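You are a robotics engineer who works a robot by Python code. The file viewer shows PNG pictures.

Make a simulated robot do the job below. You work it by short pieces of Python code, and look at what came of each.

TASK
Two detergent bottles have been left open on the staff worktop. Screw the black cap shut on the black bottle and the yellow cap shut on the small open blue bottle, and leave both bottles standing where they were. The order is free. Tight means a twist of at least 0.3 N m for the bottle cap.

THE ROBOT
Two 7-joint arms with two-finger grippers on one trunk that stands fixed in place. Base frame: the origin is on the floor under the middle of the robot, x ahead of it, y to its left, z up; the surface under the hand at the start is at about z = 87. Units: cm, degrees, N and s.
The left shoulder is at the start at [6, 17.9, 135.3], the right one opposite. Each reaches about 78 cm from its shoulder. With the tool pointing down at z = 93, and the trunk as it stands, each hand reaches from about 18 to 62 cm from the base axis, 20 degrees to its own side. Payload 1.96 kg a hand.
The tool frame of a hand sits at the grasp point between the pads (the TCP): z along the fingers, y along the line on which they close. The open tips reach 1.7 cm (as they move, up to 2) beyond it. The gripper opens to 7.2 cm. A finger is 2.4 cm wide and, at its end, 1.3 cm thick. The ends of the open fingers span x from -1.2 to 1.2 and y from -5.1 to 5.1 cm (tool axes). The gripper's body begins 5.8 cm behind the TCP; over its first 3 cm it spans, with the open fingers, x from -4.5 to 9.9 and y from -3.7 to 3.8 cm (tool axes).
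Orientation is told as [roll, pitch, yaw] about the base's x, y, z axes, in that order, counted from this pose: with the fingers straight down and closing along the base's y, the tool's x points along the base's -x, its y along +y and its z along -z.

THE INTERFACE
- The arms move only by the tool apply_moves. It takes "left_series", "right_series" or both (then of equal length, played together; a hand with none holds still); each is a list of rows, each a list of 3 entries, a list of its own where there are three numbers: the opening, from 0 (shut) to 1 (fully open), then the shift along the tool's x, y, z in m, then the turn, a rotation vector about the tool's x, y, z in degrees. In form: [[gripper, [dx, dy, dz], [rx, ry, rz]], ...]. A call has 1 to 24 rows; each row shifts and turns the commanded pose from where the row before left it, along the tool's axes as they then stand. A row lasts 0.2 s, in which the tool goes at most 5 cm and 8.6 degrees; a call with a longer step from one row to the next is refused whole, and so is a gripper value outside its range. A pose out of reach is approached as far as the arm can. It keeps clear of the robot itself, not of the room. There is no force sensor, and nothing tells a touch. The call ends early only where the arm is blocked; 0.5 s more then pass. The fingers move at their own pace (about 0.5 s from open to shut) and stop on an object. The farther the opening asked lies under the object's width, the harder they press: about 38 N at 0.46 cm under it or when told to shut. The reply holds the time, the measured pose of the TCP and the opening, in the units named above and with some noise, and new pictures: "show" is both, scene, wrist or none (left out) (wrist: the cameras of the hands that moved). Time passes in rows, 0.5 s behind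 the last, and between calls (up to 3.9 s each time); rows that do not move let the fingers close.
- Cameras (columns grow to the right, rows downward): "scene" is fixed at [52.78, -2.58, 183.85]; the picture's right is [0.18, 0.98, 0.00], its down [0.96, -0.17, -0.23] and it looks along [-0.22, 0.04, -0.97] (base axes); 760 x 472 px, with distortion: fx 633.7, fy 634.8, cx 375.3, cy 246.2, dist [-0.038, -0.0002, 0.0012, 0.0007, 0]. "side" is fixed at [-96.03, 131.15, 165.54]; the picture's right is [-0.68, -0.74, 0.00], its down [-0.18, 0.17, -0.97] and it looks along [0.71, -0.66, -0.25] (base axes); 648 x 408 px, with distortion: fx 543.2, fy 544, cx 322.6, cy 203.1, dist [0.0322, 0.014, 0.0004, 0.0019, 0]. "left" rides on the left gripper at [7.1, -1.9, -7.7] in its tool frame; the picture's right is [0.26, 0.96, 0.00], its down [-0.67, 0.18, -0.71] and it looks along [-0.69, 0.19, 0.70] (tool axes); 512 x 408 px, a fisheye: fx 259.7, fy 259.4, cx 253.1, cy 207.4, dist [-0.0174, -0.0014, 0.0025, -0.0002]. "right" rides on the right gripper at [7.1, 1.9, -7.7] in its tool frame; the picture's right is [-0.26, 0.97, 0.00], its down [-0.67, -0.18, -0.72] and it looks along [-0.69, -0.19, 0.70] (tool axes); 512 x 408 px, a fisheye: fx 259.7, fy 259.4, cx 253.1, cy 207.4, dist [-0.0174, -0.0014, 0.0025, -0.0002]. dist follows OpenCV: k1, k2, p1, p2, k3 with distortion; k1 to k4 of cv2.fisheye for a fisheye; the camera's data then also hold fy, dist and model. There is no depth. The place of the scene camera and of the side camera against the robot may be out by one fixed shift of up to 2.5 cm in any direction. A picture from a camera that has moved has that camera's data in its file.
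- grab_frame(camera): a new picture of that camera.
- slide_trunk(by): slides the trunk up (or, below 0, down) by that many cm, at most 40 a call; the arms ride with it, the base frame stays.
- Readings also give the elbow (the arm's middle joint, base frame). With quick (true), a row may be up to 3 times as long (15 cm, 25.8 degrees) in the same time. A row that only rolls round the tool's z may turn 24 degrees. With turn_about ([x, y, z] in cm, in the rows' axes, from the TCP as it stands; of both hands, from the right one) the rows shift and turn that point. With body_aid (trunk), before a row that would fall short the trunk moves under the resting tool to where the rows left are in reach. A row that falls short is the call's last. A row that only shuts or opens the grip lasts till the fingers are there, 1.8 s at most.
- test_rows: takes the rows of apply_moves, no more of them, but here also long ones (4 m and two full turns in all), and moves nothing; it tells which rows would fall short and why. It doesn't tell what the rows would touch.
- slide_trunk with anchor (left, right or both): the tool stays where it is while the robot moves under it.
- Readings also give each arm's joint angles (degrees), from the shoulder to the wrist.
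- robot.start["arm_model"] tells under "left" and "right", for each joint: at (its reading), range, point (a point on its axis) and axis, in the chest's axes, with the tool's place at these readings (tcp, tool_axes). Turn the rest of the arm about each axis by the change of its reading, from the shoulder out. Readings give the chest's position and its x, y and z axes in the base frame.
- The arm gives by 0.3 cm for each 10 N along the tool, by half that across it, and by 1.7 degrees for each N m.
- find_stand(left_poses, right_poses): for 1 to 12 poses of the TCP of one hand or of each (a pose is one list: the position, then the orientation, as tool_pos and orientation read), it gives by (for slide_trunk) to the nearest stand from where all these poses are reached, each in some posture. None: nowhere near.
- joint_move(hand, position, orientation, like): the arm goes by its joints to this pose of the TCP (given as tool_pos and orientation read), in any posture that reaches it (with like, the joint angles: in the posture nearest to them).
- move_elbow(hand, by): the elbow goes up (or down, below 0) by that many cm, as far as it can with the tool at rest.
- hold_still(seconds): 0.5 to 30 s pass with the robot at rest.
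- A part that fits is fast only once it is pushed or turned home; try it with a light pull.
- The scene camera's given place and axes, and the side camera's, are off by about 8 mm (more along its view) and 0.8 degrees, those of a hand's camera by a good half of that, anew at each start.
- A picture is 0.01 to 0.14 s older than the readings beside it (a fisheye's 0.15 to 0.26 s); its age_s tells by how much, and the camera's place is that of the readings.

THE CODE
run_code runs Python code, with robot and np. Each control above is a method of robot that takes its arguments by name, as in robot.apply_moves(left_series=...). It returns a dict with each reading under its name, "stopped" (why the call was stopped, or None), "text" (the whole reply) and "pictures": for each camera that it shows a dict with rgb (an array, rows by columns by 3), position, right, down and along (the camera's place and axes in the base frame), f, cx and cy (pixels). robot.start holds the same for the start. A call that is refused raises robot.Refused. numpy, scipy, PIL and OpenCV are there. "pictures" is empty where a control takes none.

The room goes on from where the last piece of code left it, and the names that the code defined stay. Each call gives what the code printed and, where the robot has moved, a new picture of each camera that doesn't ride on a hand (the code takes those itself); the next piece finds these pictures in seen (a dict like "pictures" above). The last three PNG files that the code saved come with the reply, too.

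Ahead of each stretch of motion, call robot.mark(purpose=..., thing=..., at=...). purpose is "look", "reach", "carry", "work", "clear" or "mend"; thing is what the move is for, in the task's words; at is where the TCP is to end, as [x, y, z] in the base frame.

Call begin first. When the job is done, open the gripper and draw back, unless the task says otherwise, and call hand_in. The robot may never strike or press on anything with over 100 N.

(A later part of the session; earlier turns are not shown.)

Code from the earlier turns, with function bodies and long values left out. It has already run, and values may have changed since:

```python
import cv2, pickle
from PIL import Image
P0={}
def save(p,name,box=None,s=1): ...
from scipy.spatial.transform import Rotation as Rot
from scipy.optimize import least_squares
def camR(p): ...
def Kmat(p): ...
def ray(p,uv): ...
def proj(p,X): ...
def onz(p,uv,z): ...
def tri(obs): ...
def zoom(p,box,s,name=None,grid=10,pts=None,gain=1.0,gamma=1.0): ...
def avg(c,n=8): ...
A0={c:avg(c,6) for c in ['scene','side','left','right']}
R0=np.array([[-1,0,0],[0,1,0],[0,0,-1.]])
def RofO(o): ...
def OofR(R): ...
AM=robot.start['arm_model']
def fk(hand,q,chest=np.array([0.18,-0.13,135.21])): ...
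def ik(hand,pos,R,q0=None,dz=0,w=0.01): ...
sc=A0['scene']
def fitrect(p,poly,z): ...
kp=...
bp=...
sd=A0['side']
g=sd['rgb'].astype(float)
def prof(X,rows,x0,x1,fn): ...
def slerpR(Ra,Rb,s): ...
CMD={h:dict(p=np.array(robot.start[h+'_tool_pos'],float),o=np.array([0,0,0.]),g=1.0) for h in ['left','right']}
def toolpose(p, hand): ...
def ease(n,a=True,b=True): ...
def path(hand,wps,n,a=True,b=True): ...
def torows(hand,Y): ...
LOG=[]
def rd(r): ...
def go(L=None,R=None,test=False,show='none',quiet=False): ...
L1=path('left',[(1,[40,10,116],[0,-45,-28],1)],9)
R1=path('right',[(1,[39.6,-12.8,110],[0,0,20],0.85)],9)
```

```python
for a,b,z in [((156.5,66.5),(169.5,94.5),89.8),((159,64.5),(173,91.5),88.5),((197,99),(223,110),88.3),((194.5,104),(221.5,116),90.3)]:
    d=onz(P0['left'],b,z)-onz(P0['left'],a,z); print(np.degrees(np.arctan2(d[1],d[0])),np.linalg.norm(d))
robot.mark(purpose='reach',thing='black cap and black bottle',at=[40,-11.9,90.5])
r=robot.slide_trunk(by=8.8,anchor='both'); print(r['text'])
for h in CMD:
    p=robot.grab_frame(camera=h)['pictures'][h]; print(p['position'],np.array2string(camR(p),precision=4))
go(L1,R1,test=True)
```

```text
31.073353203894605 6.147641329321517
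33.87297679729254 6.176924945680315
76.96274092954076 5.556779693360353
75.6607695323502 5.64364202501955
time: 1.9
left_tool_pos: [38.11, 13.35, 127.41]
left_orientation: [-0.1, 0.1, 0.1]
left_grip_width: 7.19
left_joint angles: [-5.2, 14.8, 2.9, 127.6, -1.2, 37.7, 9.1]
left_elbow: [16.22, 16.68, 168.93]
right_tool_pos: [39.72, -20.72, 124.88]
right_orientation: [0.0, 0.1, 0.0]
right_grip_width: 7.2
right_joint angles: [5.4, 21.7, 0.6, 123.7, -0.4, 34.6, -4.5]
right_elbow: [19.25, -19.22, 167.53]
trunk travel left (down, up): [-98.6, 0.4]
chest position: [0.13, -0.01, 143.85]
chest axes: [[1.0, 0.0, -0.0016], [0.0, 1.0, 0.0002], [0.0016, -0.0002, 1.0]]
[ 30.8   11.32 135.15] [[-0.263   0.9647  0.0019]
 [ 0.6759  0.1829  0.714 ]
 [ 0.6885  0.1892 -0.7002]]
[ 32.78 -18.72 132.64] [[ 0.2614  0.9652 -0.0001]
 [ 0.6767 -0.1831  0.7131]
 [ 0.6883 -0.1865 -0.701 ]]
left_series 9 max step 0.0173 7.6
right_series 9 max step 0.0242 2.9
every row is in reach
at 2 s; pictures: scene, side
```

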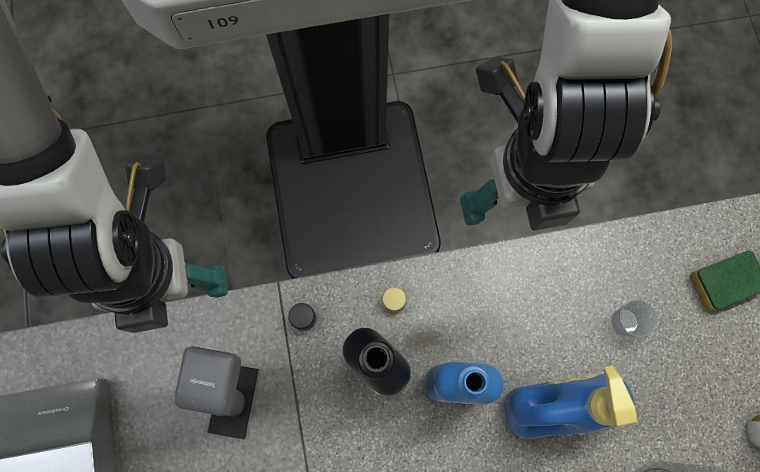

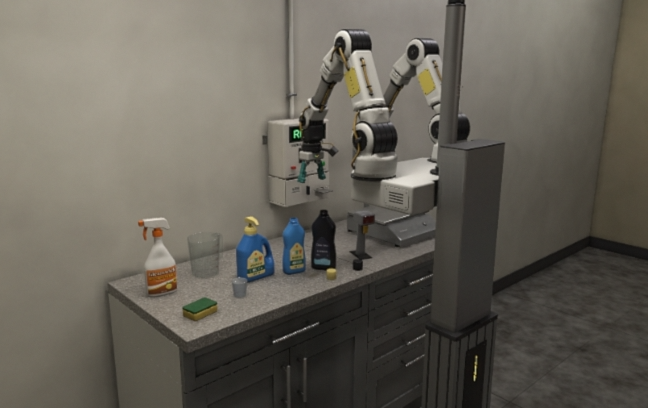

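```python
CMD['left']['p']=np.array([38.1,13.36,127.43]);CMD['right']['p']=np.array([39.72,-20.71,124.9])
V={'left':[],'right':[]}
def snap(h,r,n=4,name=None):
    p=avg(h,n); p['tp']=np.array(r[h+'_tool_pos'],float); p['to']=np.array(r[h+'_orientation'],float); p['q']=np.array(r[h+'_joint angles']); p['gw']=r[h+'_grip_width']; p['cmd']=dict(CMD[h])
    V[h].append(p)
    R=RofO(p['to']); print(h,len(V[h])-1,'cam in tool',(p['position']-p['tp'])@R)
    if name: save(p,name,s=2)
    return p
for h in V:
    p=A0[h]; p['tp']=np.array(robot.start[h+'_tool_pos']); p['to']=np.array(robot.start[h+'_orientation']); V[h].append(p)
L1=path('left',[(1,[41,9.5,115],[0,-45,-28],1)],9)
R1=path('right',[(1,[39.6,-12.6,109],[0,0,20],0.85)],9)
robot.mark(purpose='reach',thing='black cap and black bottle',at=[40,-11.9,90.5])
r=go(L1,R1)
snap('left',r,name='l.png');snap('right',r,name='r.png');
```

```text
time: 5.3
left_tool_pos: [40.69, 9.53, 115.08]
left_orientation: [-0.3, -45.1, -27.9]
left_grip_width: 7.19
left_joint angles: [-2.5, 46.4, 2.1, 138.3, -21.1, -48.9, -4.3]
left_elbow: [28.04, 16.89, 160.01]
right_tool_pos: [39.65, -12.5, 109.27]
right_orientation: [-0.1, 0.3, 20.2]
right_grip_width: 6.08
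right_joint angles: [-7.4, 51.8, 1.8, 115.0, -7.1, 13.5, -4.8]
right_elbow: [29.08, -14.87, 157.9]
left joints allow a turn about the tool's z of: [230.0, -330.0]
right joints allow a turn about the tool's z of: [240.0, -220.0]
trunk travel left (down, up): [-98.6, 0.4]
chest position: [0.28, 0.03, 143.76]
chest axes: [[1.0, 0.0, -0.002], [0.0, 1.0, -0.0001], [0.002, 0.0001, 1.0]]
left cmd [ 41.    9.5 115. ] [  0. -45. -28.] 1.0
right cmd [ 39.6 -12.6 109. ] [ 0.  0. 20.] 0.85
left 1 cam in tool [ 7.26 -1.89 -7.64]
right 1 cam in tool [ 7.13  1.99 -7.69]
at 5 s; pictures: scene, side, l.png, r.png
```

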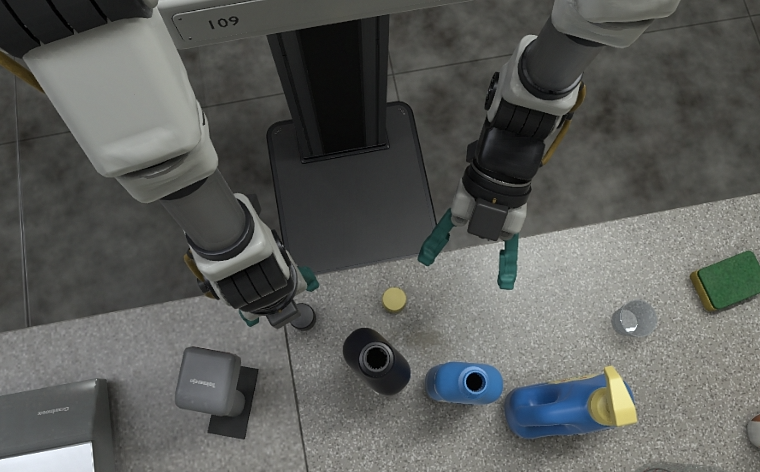

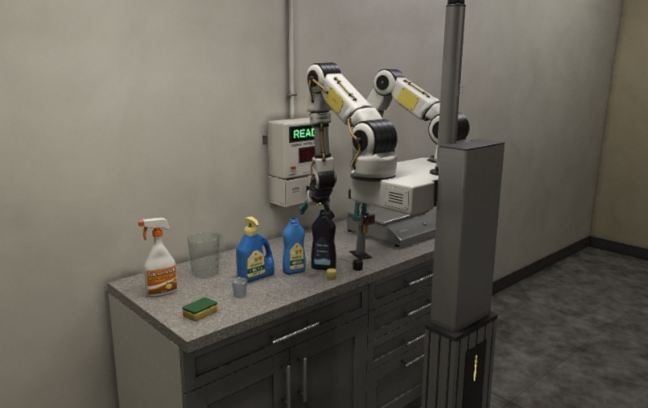

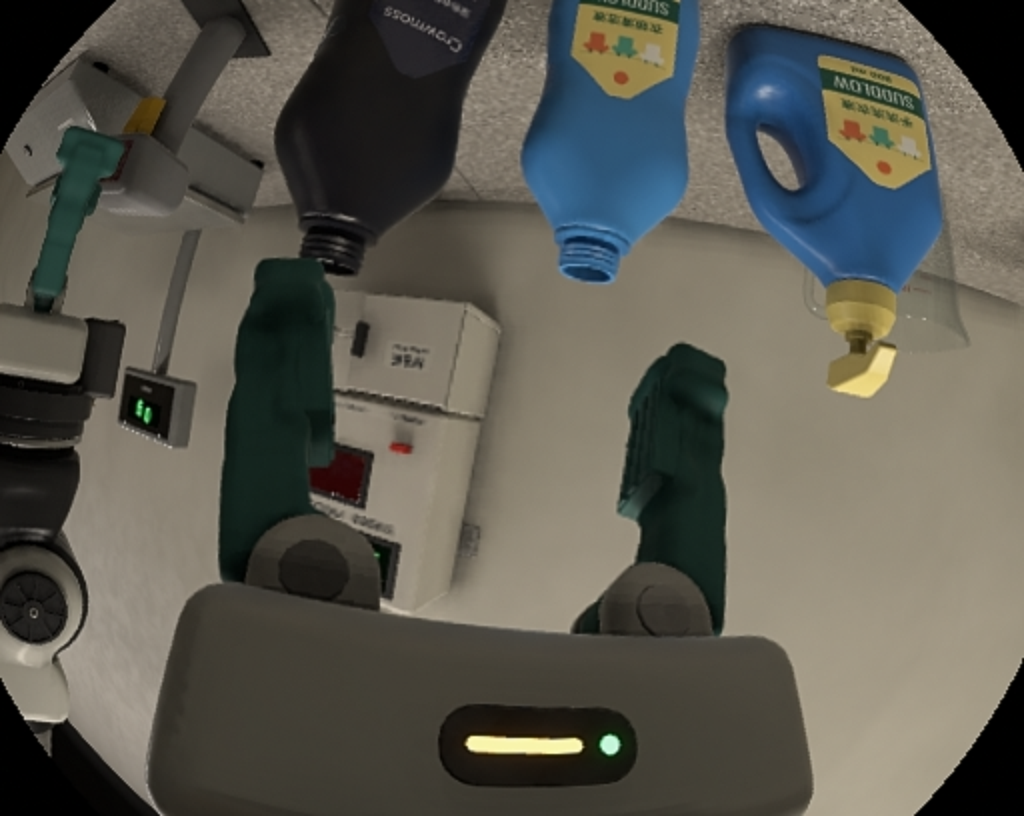

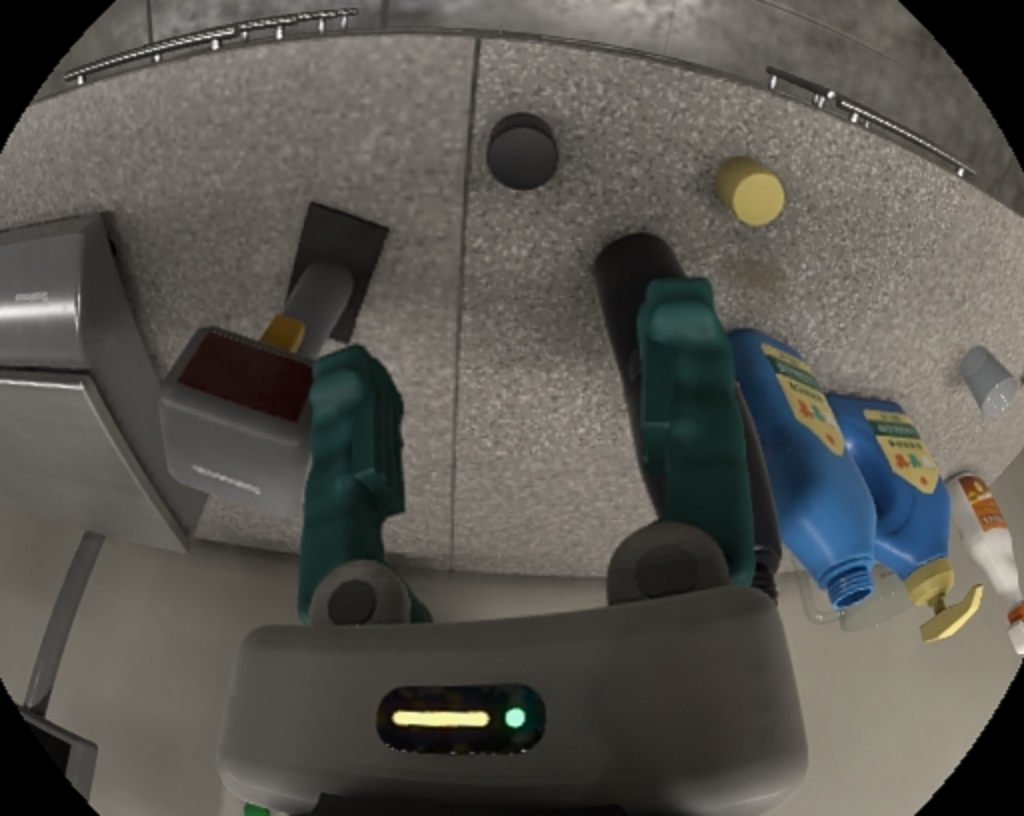

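```python
for h in V:
    print(V[h][1]['position'],V[h][1]['along'])
    for i in range(3):
        rr=robot.grab_frame(camera=h); p=rr['pictures'][h]; print(h,p['position'],np.array2string(p['along'],precision=4),p['age_s'],rr['taken'])
    print(seen.keys())
    o=V[h].pop(); snap(h,r,6)
zoom(V['left'][1],(125,0,365,150),5,'a.png',gamma=0.6)
zoom(V['right'][1],(230,40,410,130),7,'b.png',gamma=0.7)
zoom(V['right'][1],(350,160,490,330),6,'c.png',gamma=0.7);
```

```text
[ 30.51  12.83 115.34] [ 0.96 -0.3  -0.01]
left [ 30.51  12.83 115.34] [ 0.9551 -0.2963 -0.0054] 0.188 
left [ 30.51  12.83 115.34] [ 0.9551 -0.2963 -0.0054] 0.188 
left [ 30.51  12.83 115.34] [ 0.9551 -0.2963 -0.0054] 0.188 
dict_keys(['scene', 'side'])
left 1 cam in tool [ 7.26 -1.89 -7.64]
[ 32.31 -13.07 116.99] [ 0.71  0.06 -0.7 ]
right [ 32.31 -13.07 116.99] [ 0.71    0.0603 -0.7016] 0.228 
right [ 32.31 -13.07 116.99] [ 0.71    0.0603 -0.7016] 0.228 
right [ 32.31 -13.07 116.99] [ 0.71    0.0603 -0.7016] 0.228 
dict_keys(['scene', 'side'])
right 1 cam in tool [ 7.13  1.99 -7.69]
at 5 s; pictures: a.png, b.png, c.png
```

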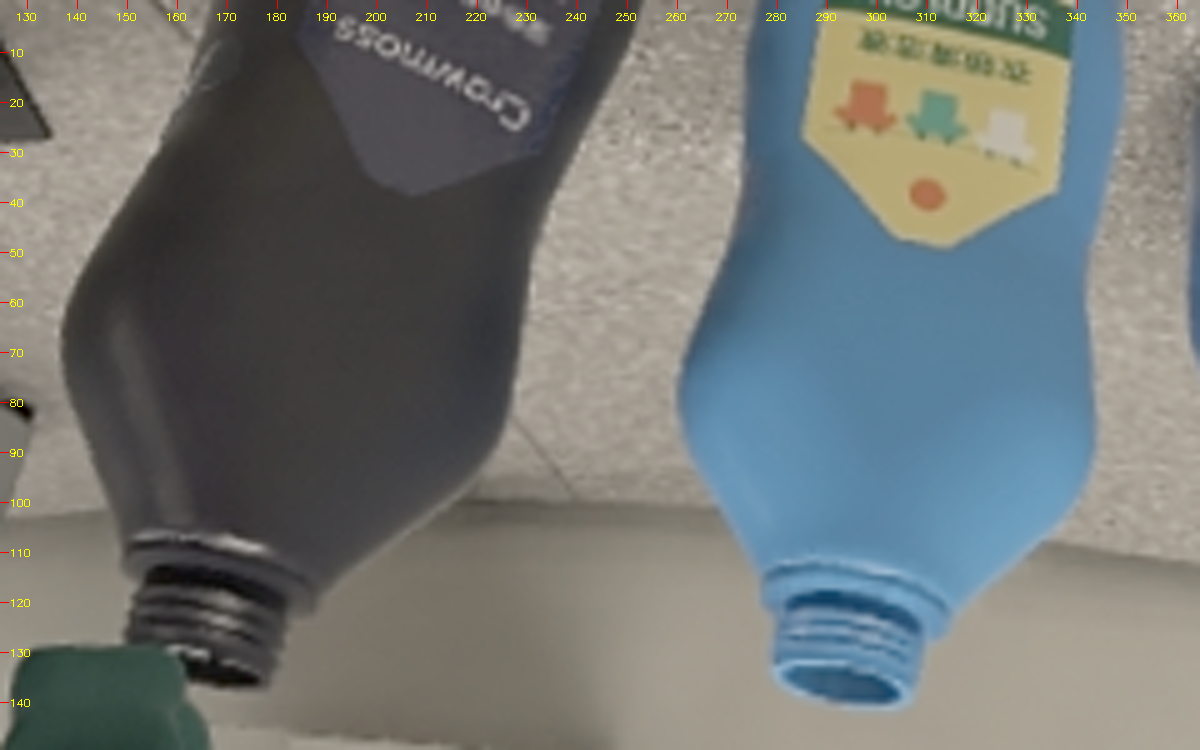

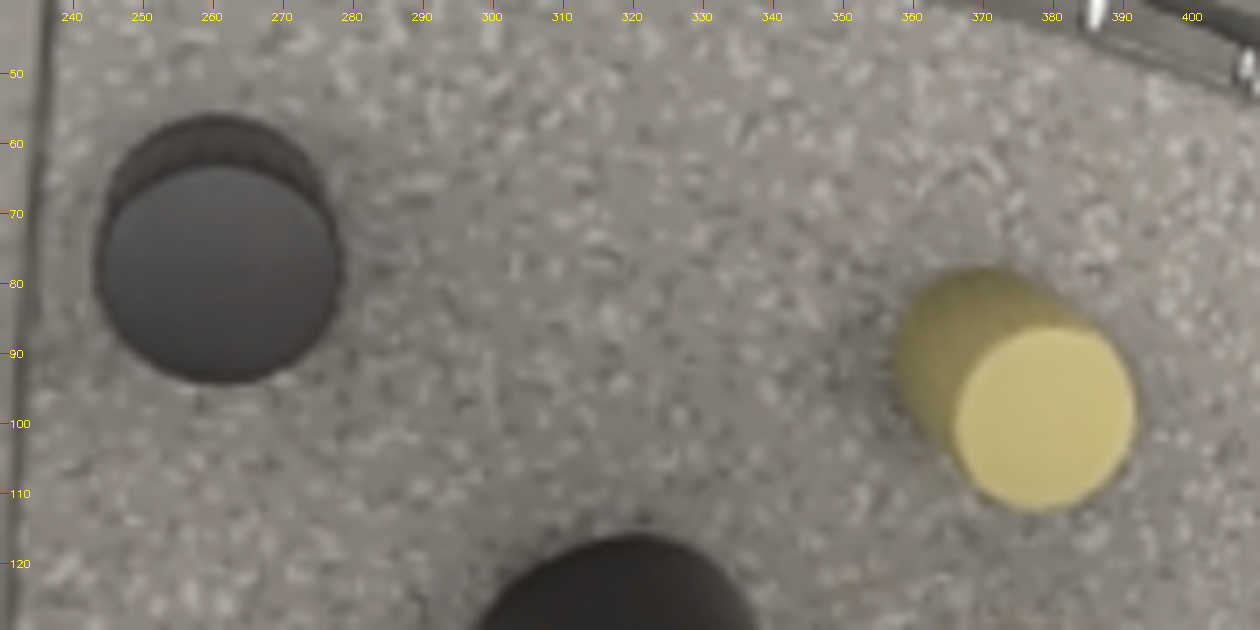

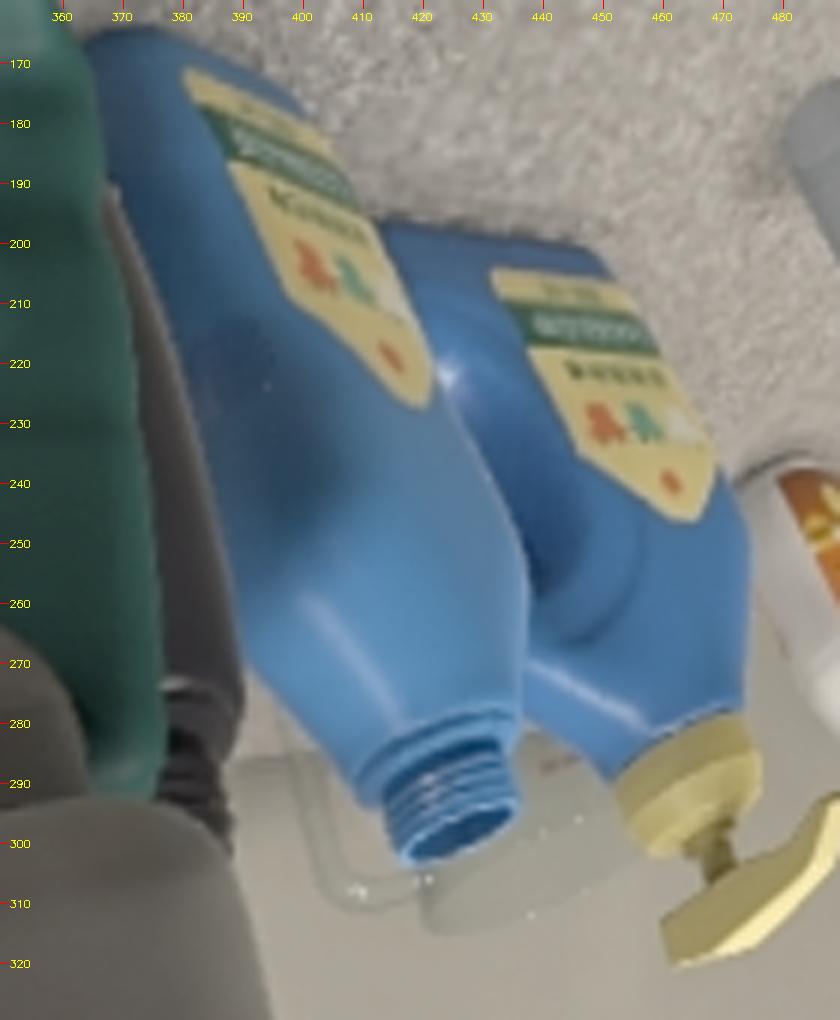

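```python
a=robot.grab_frame(camera='right')['pictures']['right']['rgb'].astype(float); b=robot.grab_frame(camera='right')['pictures']['right']['rgb'].astype(float); print('frame diff',np.abs(a-b).mean())
r=robot.hold_still(seconds=0.5); print(r['text'])
old={h:V[h].pop() for h in V}
for h in V:
    p=snap(h,r,4); print(p['position'],np.array2string(p['along'],precision=4))
    g0=cv2.cvtColor(old[h]['rgb'],cv2.COLOR_RGB2GRAY).astype(np.float32)[20:130,180:420]; g1=cv2.cvtColor(p['rgb'],cv2.COLOR_RGB2GRAY).astype(np.float32)[20:130,180:420]
    print(cv2.phaseCorrelate(g0,g1))
```

```text
frame diff 4.251948337928922
time: 5.8
left_tool_pos: [40.7, 9.52, 115.08]
left_orientation: [-0.3, -45.1, -27.9]
left_grip_width: 7.19
left_joint angles: [-2.5, 46.4, 2.1, 138.3, -21.1, -48.9, -4.3]
left_elbow: [28.04, 16.89, 160.01]
right_tool_pos: [39.67, -12.7, 109.17]
right_orientation: [-0.1, 0.3, 20.2]
right_grip_width: 6.08
right_joint angles: [-7.3, 51.9, 1.8, 114.9, -7.1, 13.5, -4.9]
right_elbow: [29.37, -14.75, 157.59]
trunk travel left (down, up): [-98.6, 0.4]
chest position: [0.28, 0.02, 143.76]
chest axes: [[1.0, 0.0, -0.002], [0.0, 1.0, 0.0], [0.002, 0.0, 1.0]]
left 1 cam in tool [ 7.26 -1.89 -7.65]
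[ 30.51  12.82 115.34] [ 0.9551 -0.2963 -0.0055]
((-0.017262259957178117, 0.024273811972470583), 0.9946442276239396)
right 1 cam in tool [ 7.09  1.99 -7.64]
[ 32.36 -13.25 116.84] [ 0.7102  0.0599 -0.7016]
((0.08510866561326225, 0.4227574350862682), 0.986641726758745)
at 6 s; pictures: scene, side
```

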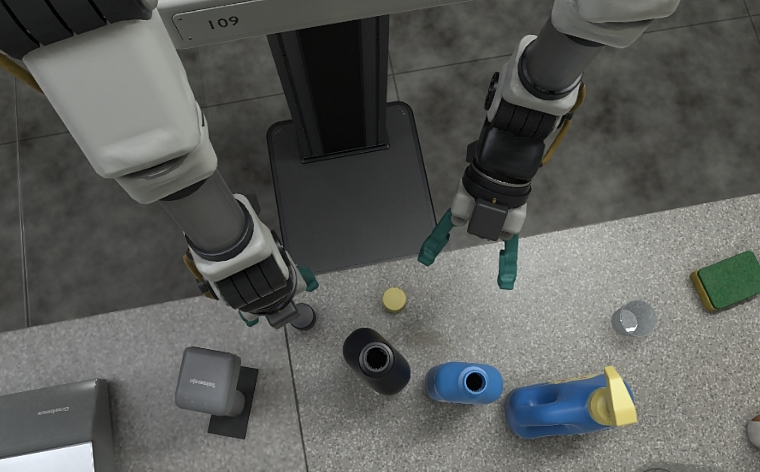

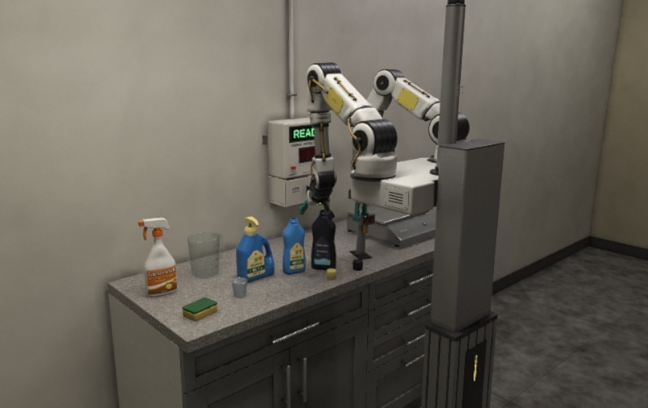

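```python
def fkr(h,r):
    p,R,_=fk(h,r[h+'_joint angles'],np.zeros(3)); C=np.array(r['chest axes']).T
    return C@p+r['chest position'],C@R
for rr in [robot.start,LOG[0][0],r]:
    for h in V:
        p,R=fkr(h,rr); print(h,'fk',p,OofR(R),'read',rr[h+'_tool_pos'],rr[h+'_orientation'])
# ortho-rectified views of the worktop
def ortho(p,z=87.0,x0=33,x1=73,y0=-35,y1=35,res=0.1):
    xs=np.arange(x0,x1,res); ys=np.arange(y0,y1,res)
    X,Y=np.meshgrid(xs,ys,indexing='ij'); uv=proj(p,np.c_[X.ravel(),Y.ravel(),np.full(X.size,z)]).astype(np.float32)
    return cv2.remap(p['rgb'],uv[:,0].reshape(X.shape),uv[:,1].reshape(X.shape),cv2.INTER_CUBIC)
Image.fromarray(np.vstack([ortho(V['right'][0]),ortho(V['right'][1]),ortho(V['left'][0])])).save('a.png')
```

```text
left fk [ 37.83  13.33 127.59] [ 0.02 -0.1   0.01] read [38.09, 13.37, 127.45] [-0.1, 0.0, 0.1]
right fk [ 39.71 -20.81 124.98] [-0.02  0.    0.04] read [39.72, -20.7, 124.93] [0.0, 0.1, 0.0]
left fk [ 40.57   9.64 115.15] [ -0.13 -45.13 -27.96] read [40.69, 9.53, 115.08] [-0.3, -45.1, -27.9]
right fk [ 39.46 -12.5  109.27] [-0.2   0.28 20.22] read [39.65, -12.5, 109.27] [-0.1, 0.3, 20.2]
left fk [ 40.57   9.63 115.15] [ -0.12 -45.13 -27.97] read [40.7, 9.52, 115.08] [-0.3, -45.1, -27.9]
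right fk [ 39.49 -12.56 109.23] [-0.19  0.28 20.22] read [39.67, -12.7, 109.17] [-0.1, 0.3, 20.2]
at 6 s; pictures: a.png
```

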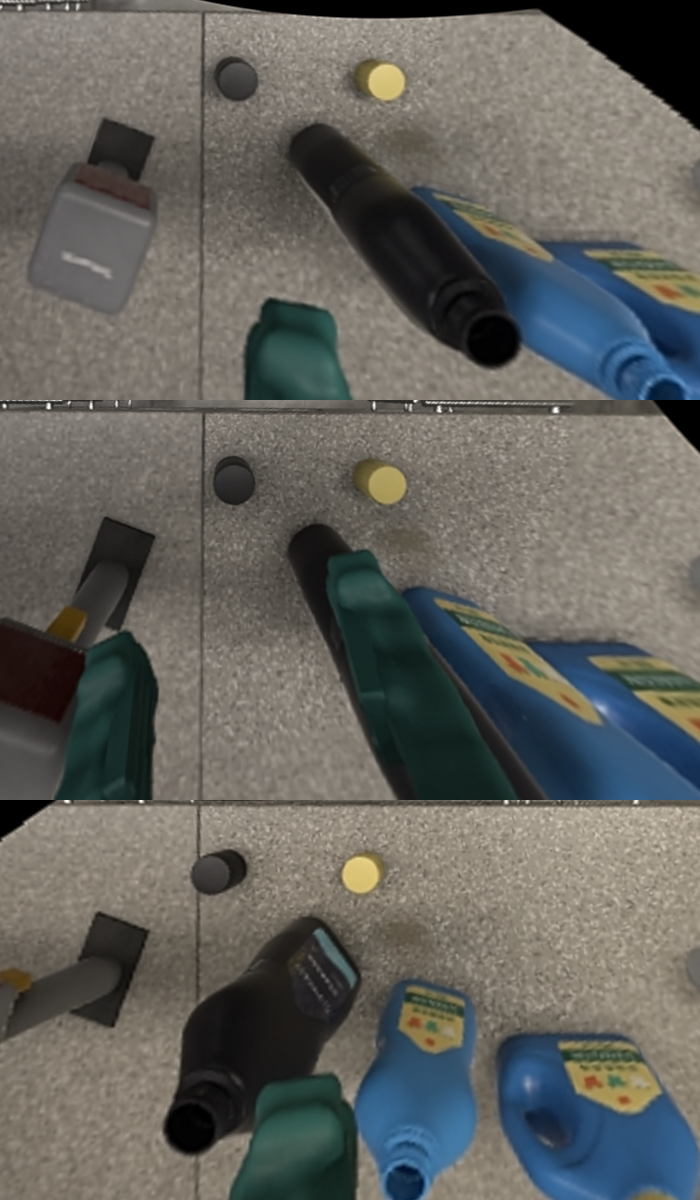

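```python
def pad(Y,n): return np.vstack([Y]+[Y[-1:]]*n)
L2=pad(path('left',[(1,[44.4,4.3,107.2],[0,-88,-57],1)],9),1)
R2=pad(path('right',[(1,[39.9,-11.9,96.5],[0,0,50],0.85)],9),1)
go(L2,R2,test=True)
```

```text
left_series 10 max step 0.0142 7.4
right_series 10 max step 0.0179 4.3
every row is in reach
at 6 s; pictures: scene, side
```

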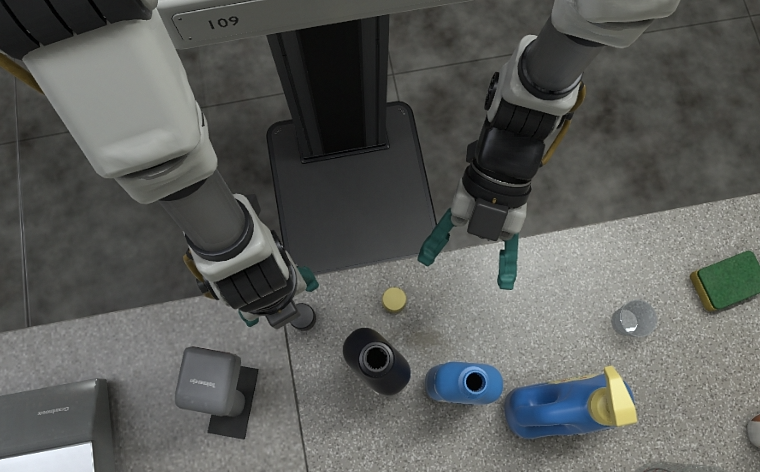

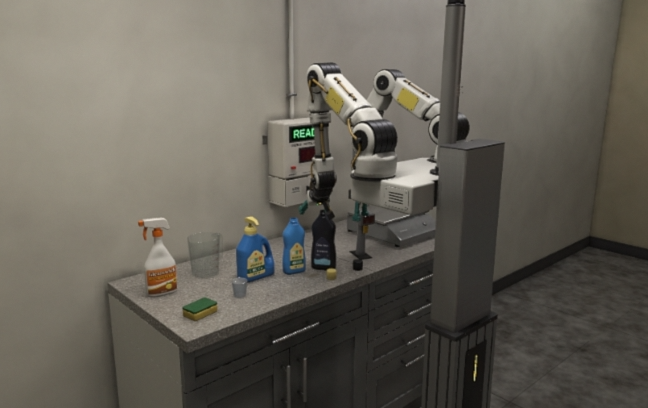

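```python
for h in V:
    V[h][0]['r']=robot.start; V[h][1]['r']=r
r=go(L2,R2)
for h in V: snap(h,r,name=h[0]+'.png')['r']=r
```

```text
time: 8.2
left_tool_pos: [44.09, 4.27, 107.24]
left_orientation: [-1.4, -88.0, -55.7]
left_grip_width: 7.19
left_joint angles: [3.9, 91.6, -0.5, 93.2, -61.1, -90.8, -4.1]
left_elbow: [32.87, 19.45, 139.74]
right_tool_pos: [39.95, -12.0, 96.63]
right_orientation: [0.2, -0.1, 50.0]
right_grip_width: 6.08
right_joint angles: [-7.0, 77.6, 2.8, 95.8, -21.3, 6.9, -21.3]
right_elbow: [32.84, -14.31, 146.21]
left joints allow a turn about the tool's z of: [200.0, -180.0]
right joints allow a turn about the tool's z of: [270.0, -190.0]
trunk travel left (down, up): [-98.6, 0.4]
chest position: [0.31, 0.03, 143.76]
chest axes: [[1.0, 0.0, -0.0022], [0.0, 1.0, -0.0001], [0.0022, 0.0001, 1.0]]
left cmd [ 44.4   4.3 107.2] [  0. -88. -57.] 1.0
right cmd [ 39.9 -11.9  96.5] [ 0.  0. 50.] 0.85
left 2 cam in tool [ 7.03 -2.03 -7.7 ]
right 2 cam in tool [ 7.01  2.02 -7.6 ]
at 8 s; pictures: scene, side, l.png, r.png
```

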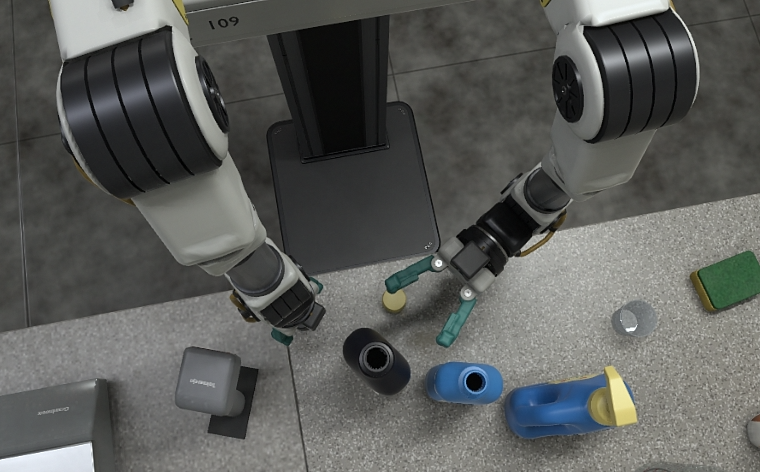

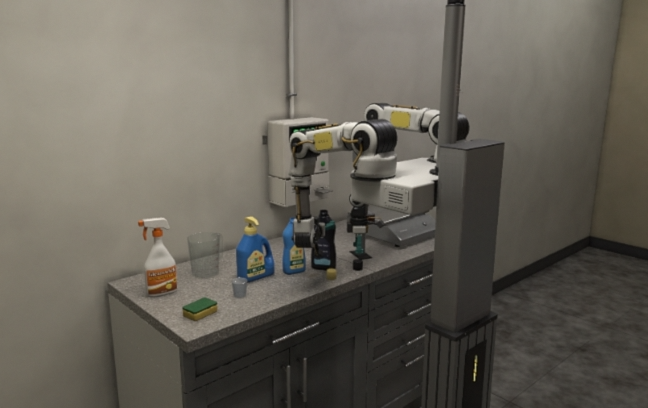

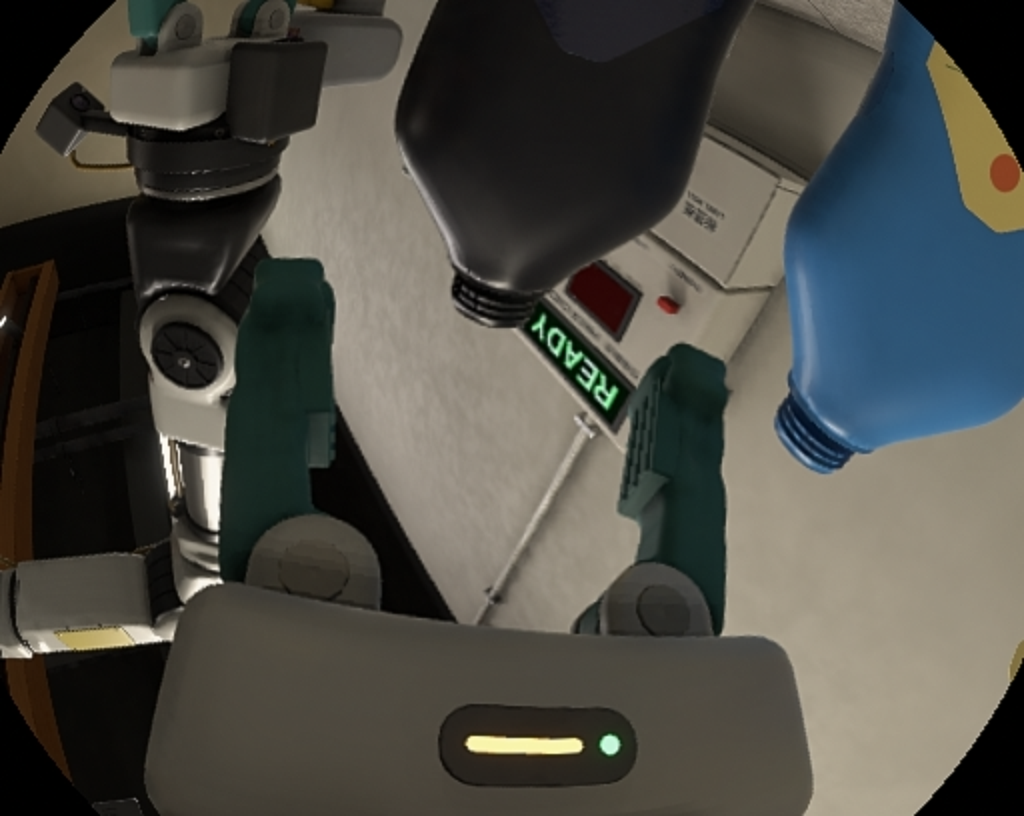

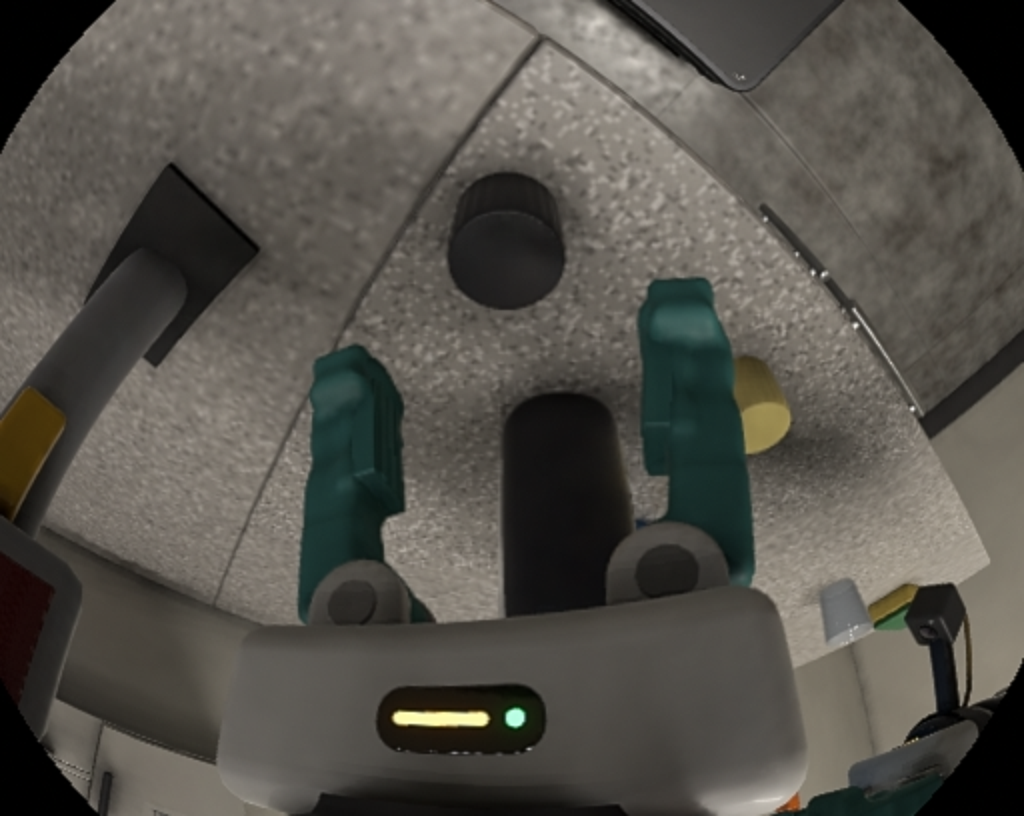

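```python
for h in V:
    for p in V[h]:
        pf,Rf=fkr(h,p['r']); Rr=RofO(p['to'])
        print(h,'fk-read',pf-p['tp'],np.degrees(Rot.from_matrix(Rf@Rr.T).as_rotvec()),'cam in fk tool',(p['position']-pf)@Rf, 'cmd-read',(p['cmd']['p']-p['tp']) if 'cmd' in p else '')
        print(np.array2string((camR(p)@Rr).ravel(),precision=4))
zoom(seen['scene'],(330,210,540,400),5,'a.png',gamma=0.8)
zoom(V['right'][2],(200,70,310,170),9,'b.png',gamma=0.6)
zoom(V['left'][2],(190,50,512,250),4,'c.png',gamma=0.6,grid=20);
```

```text
left fk-read [-0.26 -0.04  0.14] [ 0.12 -0.1  -0.09] cam in fk tool [ 7.03 -1.98 -7.61] cmd-read 
[ 0.2613  0.9653 -0.003  -0.6753  0.1807 -0.7151 -0.6897  0.1889  0.6991]
left fk-read [-0.13  0.11  0.07] [ 0.1  -0.08  0.06] cam in fk tool [ 7.19 -1.92 -7.48] cmd-read [ 0.3  -0.02 -0.08]
[ 0.2616  0.9652 -0.0025 -0.6751  0.1811 -0.7151 -0.6898  0.1887  0.699 ]
left fk-read [-0.2   0.01  0.18] [ 0.05 -0.12 -0.15] cam in fk tool [ 7.2  -1.9  -7.57] cmd-read [ 0.31  0.03 -0.04]
[ 0.2629  0.9648  0.0009 -0.6729  0.184  -0.7165 -0.6915  0.1877  0.6976]
right fk-read [-0.01 -0.11  0.05] [-0.02 -0.1   0.04] cam in fk tool [ 6.95  2.12 -7.7 ] cmd-read 
[-0.2614  0.9652 -0.0006 -0.6743 -0.183  -0.7154 -0.6906 -0.1866  0.6987]
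right fk-read [-0.18  0.14  0.06] [-0.08 -0.05  0.02] cam in fk tool [ 6.97  1.79 -7.59] cmd-read [-0.07  0.1  -0.17]
[-0.2624  0.9649 -0.0003 -0.6738 -0.1835 -0.7158 -0.6909 -0.1878  0.6983]
right fk-read [-0.16  0.12  0.09] [ 0.03 -0.18  0.05] cam in fk tool [ 6.98  1.81 -7.53] cmd-read [-0.05  0.1  -0.13]
[-0.2586  0.966  -0.0005 -0.6745 -0.1808 -0.7159 -0.6916 -0.1848  0.6983]
at 8 s; pictures: a.png, b.png, c.png
```

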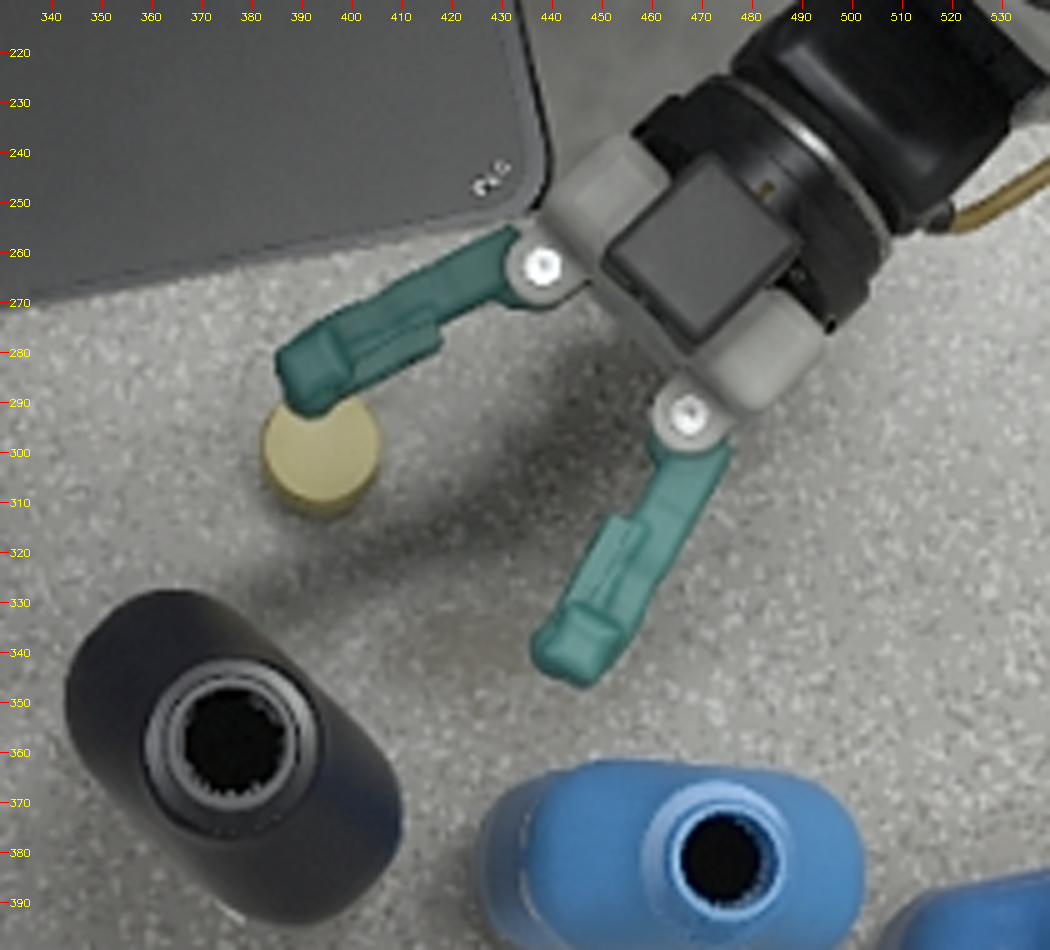

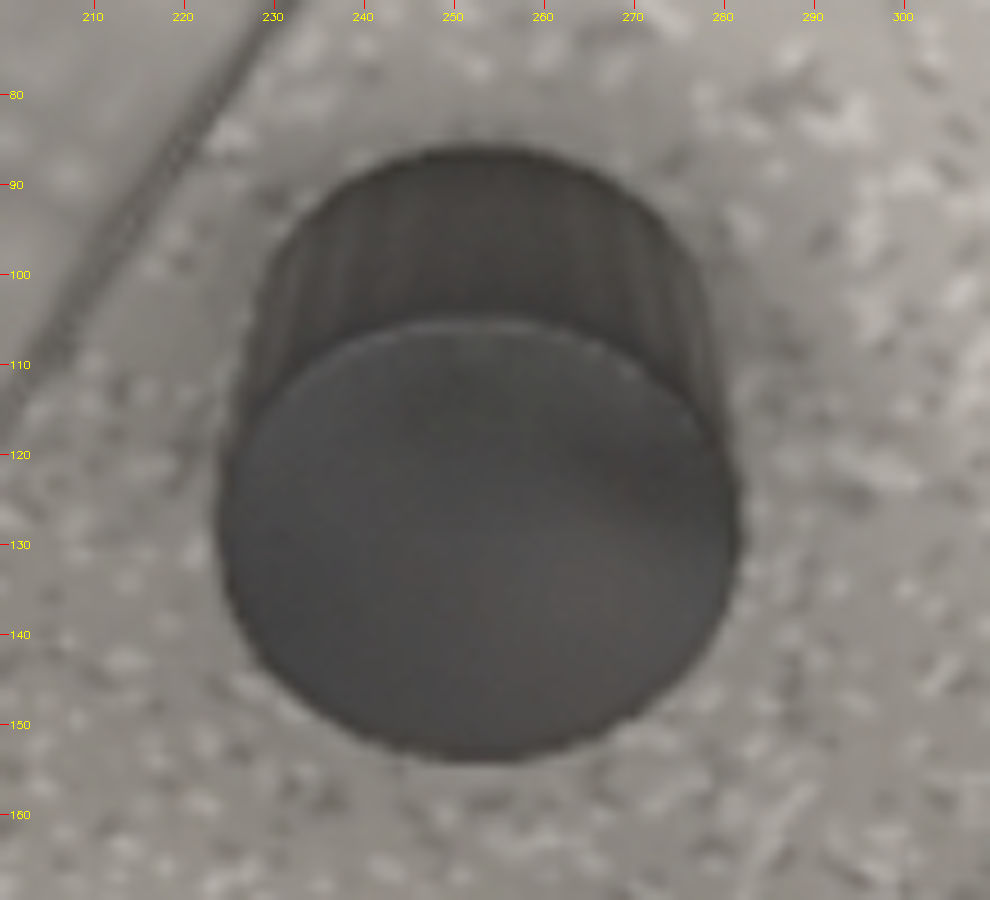

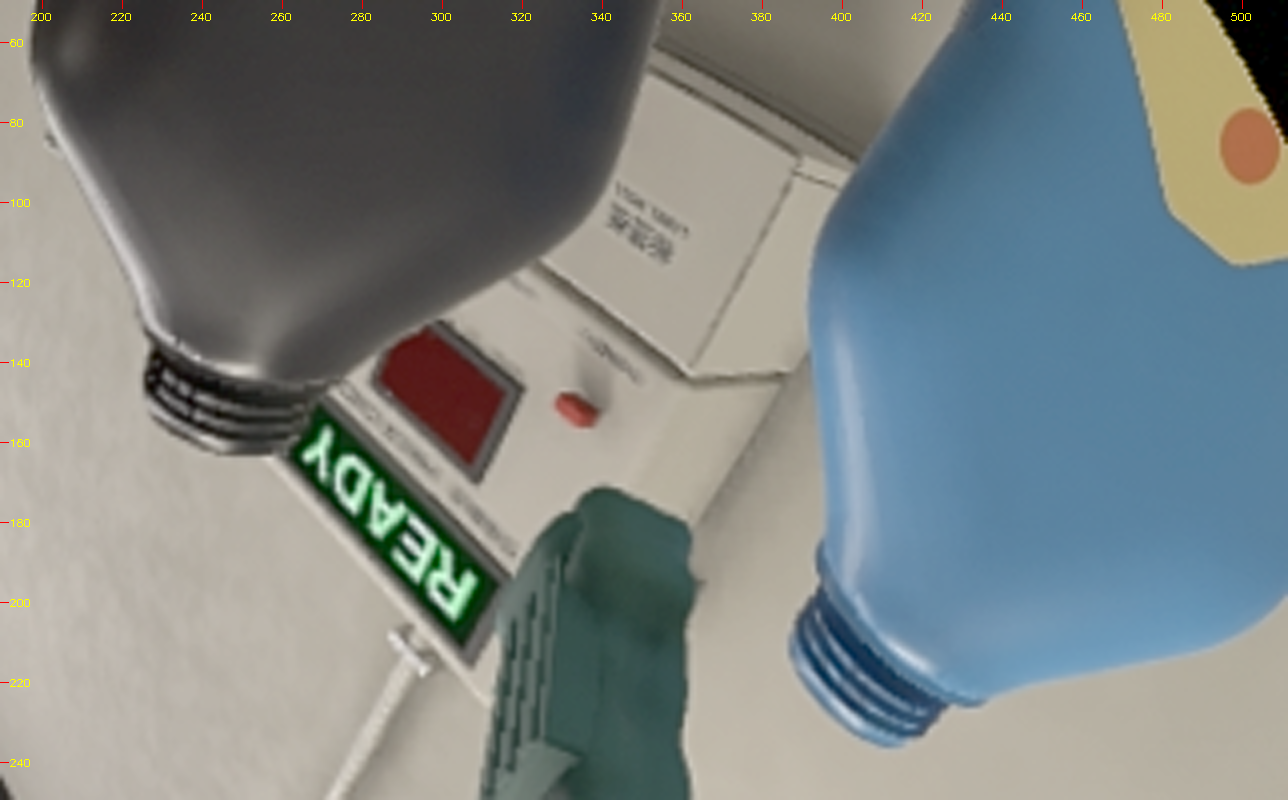

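```python
from scipy.ndimage import map_coordinates, gaussian_filter
def orth(M):
    U,_,Vt=np.linalg.svd(M); return U@Vt
NOM={}
for h,s in (('left',-1),('right',1)):
    NOM[h]=(np.array([7.08,1.93*s,-7.68]),orth(np.array([[-0.2615*s,0.9652,0],[-0.6743,-0.1826*s,-0.7156],[-0.6907,-0.1872*s,0.6985]])))
FKB=np.array([-0.16,0.04,0.11])
def toolprior(h,p):
    pf,Rf=fkr(h,p['r']); Rr=RofO(p['to']); Rc=orth(camR(p)).T@NOM[h][1]; pc=p['position']-Rc@NOM[h][0]
    Rf=Rot.from_rotvec(np.radians([0,0.1,0])).as_matrix()@Rf
    return (0.5*(pf-FKB)+0.25*p['tp']+0.25*pc), orth(2*Rf+Rr+Rc)
def rv(v): return Rot.from_rotvec(np.radians(v)).as_matrix()
PAR={'ext_left':np.zeros(6),'ext_right':np.zeros(6),'scene':np.zeros(6),'side':np.zeros(6),'zt':np.array([87.2])}
VIEW={'scene':A0['scene'],'side':A0['side']}
def addview(h,i):
    k=h[0].upper()+str(i); p=V[h][i]; p['hand']=h; p['prior']=toolprior(h,p); VIEW[k]=p; PAR[k]=np.zeros(6); return k
for h in V:
    for i in range(3): addview(h,i)
def toolof(k,P=None):
    P=PAR if P is None else P; p=VIEW[k]
    return p['prior'][0]+P[k][:3], rv(P[k][3:])@p['prior'][1]
def camfrom(h,tp,tR,P=None):
    P=PAR if P is None else P; e=P['ext_'+h]
    C=(tR@rv(e[3:])@NOM[h][1].T).T
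    q=dict(VIEW[h[0].upper()+'0']); q.update(position=tp+tR@(NOM[h][0]+e[:3]),right=C[0],down=C[1],along=C[2]); return q
def cam(k,P=None):
    P=PAR if P is None else P; p=VIEW[k]
    if 'hand' in p:
        q=camfrom(p['hand'],*toolof(k,P),P); q['rgb']=p['rgb']; return q
    C=(rv(P[k][3:])@orth(camR(p)).T).T; q=dict(p); q.update(position=p['position']+P[k][:3],right=C[0],down=C[1],along=C[2]); return q
def nray(k,uv):
    q=dict(VIEW[k]); q.update(right=[1,0,0],down=[0,1,0],along=[0,0,1]); return ray(q,uv).reshape(-1,3)
TM=[]   # table matches (ki,di,kj,dj)
def tablematch(ki,kj,search=12,half=14,step=14,thr=0.6,res=0.1):
    zt=PAR['zt'][0]; ci,cj=cam(ki),cam(kj); box=dict(x0=35,x1=70,y0=-30,y1=35,res=res)
    def hp(c):
        g=cv2.cvtColor(ortho(c,zt,**box),cv2.COLOR_RGB2GRAY).astype(np.float32); return gaussian_filter(g,1.0)-gaussian_filter(g,4),ortho(c,zt,**box)
    (a,ra),(b,rb)=hp(ci),hp(cj); out=[]
    def ok(r):
        r=r.reshape(-1,3).astype(float); return r.mean(1).min()>55 and np.abs(r[:,0]-r[:,2]-10).max()<35 and r.mean(1).std()<22
    m=half+search
    for i in range(m,a.shape[0]-m,step):
        for j in range(m,a.shape[1]-m,step):
            if not(ok(ra[i-half:i+half+1,j-half:j+half+1]) and ok(rb[i-half:i+half+1,j-half:j+half+1])): continue
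            s=cv2.matchTemplate(b[i-m:i+m+1,j-m:j+m+1],a[i-half:i+half+1,j-half:j+half+1],cv2.TM_CCOEFF_NORMED)
            u,v=np.unravel_index(s.argmax(),s.shape)
            if s[u,v]<thr or min(u,v)==0 or max(u,v)==2*search: continue
            s2=s.copy(); s2[max(0,u-3):u+4,max(0,v-3):v+4]=0
            if s2.max()>0.8*s[u,v]: continue
            du=0.5*(s[u-1,v]-s[u+1,v])/(s[u-1,v]-2*s[u,v]+s[u+1,v]); dv=0.5*(s[u,v-1]-s[u,v+1])/(s[u,v-1]-2*s[u,v]+s[u,v+1])
            Xa=np.array([35+i*res,-30+j*res,zt]); Xb=Xa+np.array([u+du-search,v+dv-search,0])*res
            out.append((Xa,Xb))
    if len(out)<4: print(ki,kj,'few',len(out)); return None
    Xa,Xb=np.array([o[0] for o in out]),np.array([o[1] for o in out])
    D=(Xb-Xa)[:,:2]; A=np.c_[np.ones(len(D)),Xa[:,:2]]; keep=np.linalg.norm(D-np.median(D,0),axis=1)<0.6
    for it in range(3):
        co=np.linalg.lstsq(A[keep],D[keep],rcond=None)[0]; keep=np.linalg.norm(A@co-D,axis=1)<0.15
        if keep.sum()<4: print(ki,kj,'few'); return None
    print(ki,kj,keep.sum(),'of',len(D),'shift',np.median(D[keep],0),'span',Xa[keep].min(0)[:2],Xa[keep].max(0)[:2])
    return (ki,nray(ki,proj(ci,Xa[keep])),kj,nray(kj,proj(cj,Xb[keep])))
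PAIRS=[('R0','R1'),('R1','R2'),('R0','R2'),('L0','R0'),('L0','R1'),('scene','R0'),('scene','R1'),('scene','L0'),('scene','R2'),('L0','L1'),('scene','L1')]
TM=[m for m in (tablematch(a,b,search=14) for a,b in PAIRS) if m]
```

```text
R0 R1 362 of 362 shift [-0.12 -0.03] span [ 37.8 -27.2] [65.8 31.6]
R1 R2 202 of 215 shift [-0.35 -0.09] span [ 37.8 -24.4] [65.8 31.6]
R0 R2 155 of 203 shift [-0.45 -0.24] span [ 37.8 -23. ] [65.8 30.2]
L0 R0 301 of 302 shift [0.59 0.2 ] span [ 37.8 -27.2] [65.8 31.6]
L0 R1 310 of 310 shift [0.49 0.09] span [ 37.8 -27.2] [56.  31.6]
scene R0 297 of 297 shift [ 0.99 -0.9 ] span [ 37.8 -27.2] [61.6 31.6]
scene R1 292 of 292 shift [ 0.87 -0.91] span [ 37.8 -27.2] [61.6 31.6]
scene L0 252 of 252 shift [ 0.45 -1.11] span [ 37.8 -27.2] [58.8 31.6]
scene R2 62 of 127 shift [ 0.83 -1.23] span [37.8 12. ] [46.2 31.6]
L0 L1 19 of 19 shift [-0.1   0.28] span [ 51.8 -27.2] [60.2 31.6]
scene L1 12 of 12 shift [-0.1  -0.54] span [ 51.8 -27.2] [61.6 -0.6]
at 8 s; pictures: none, as the robot has not moved
```

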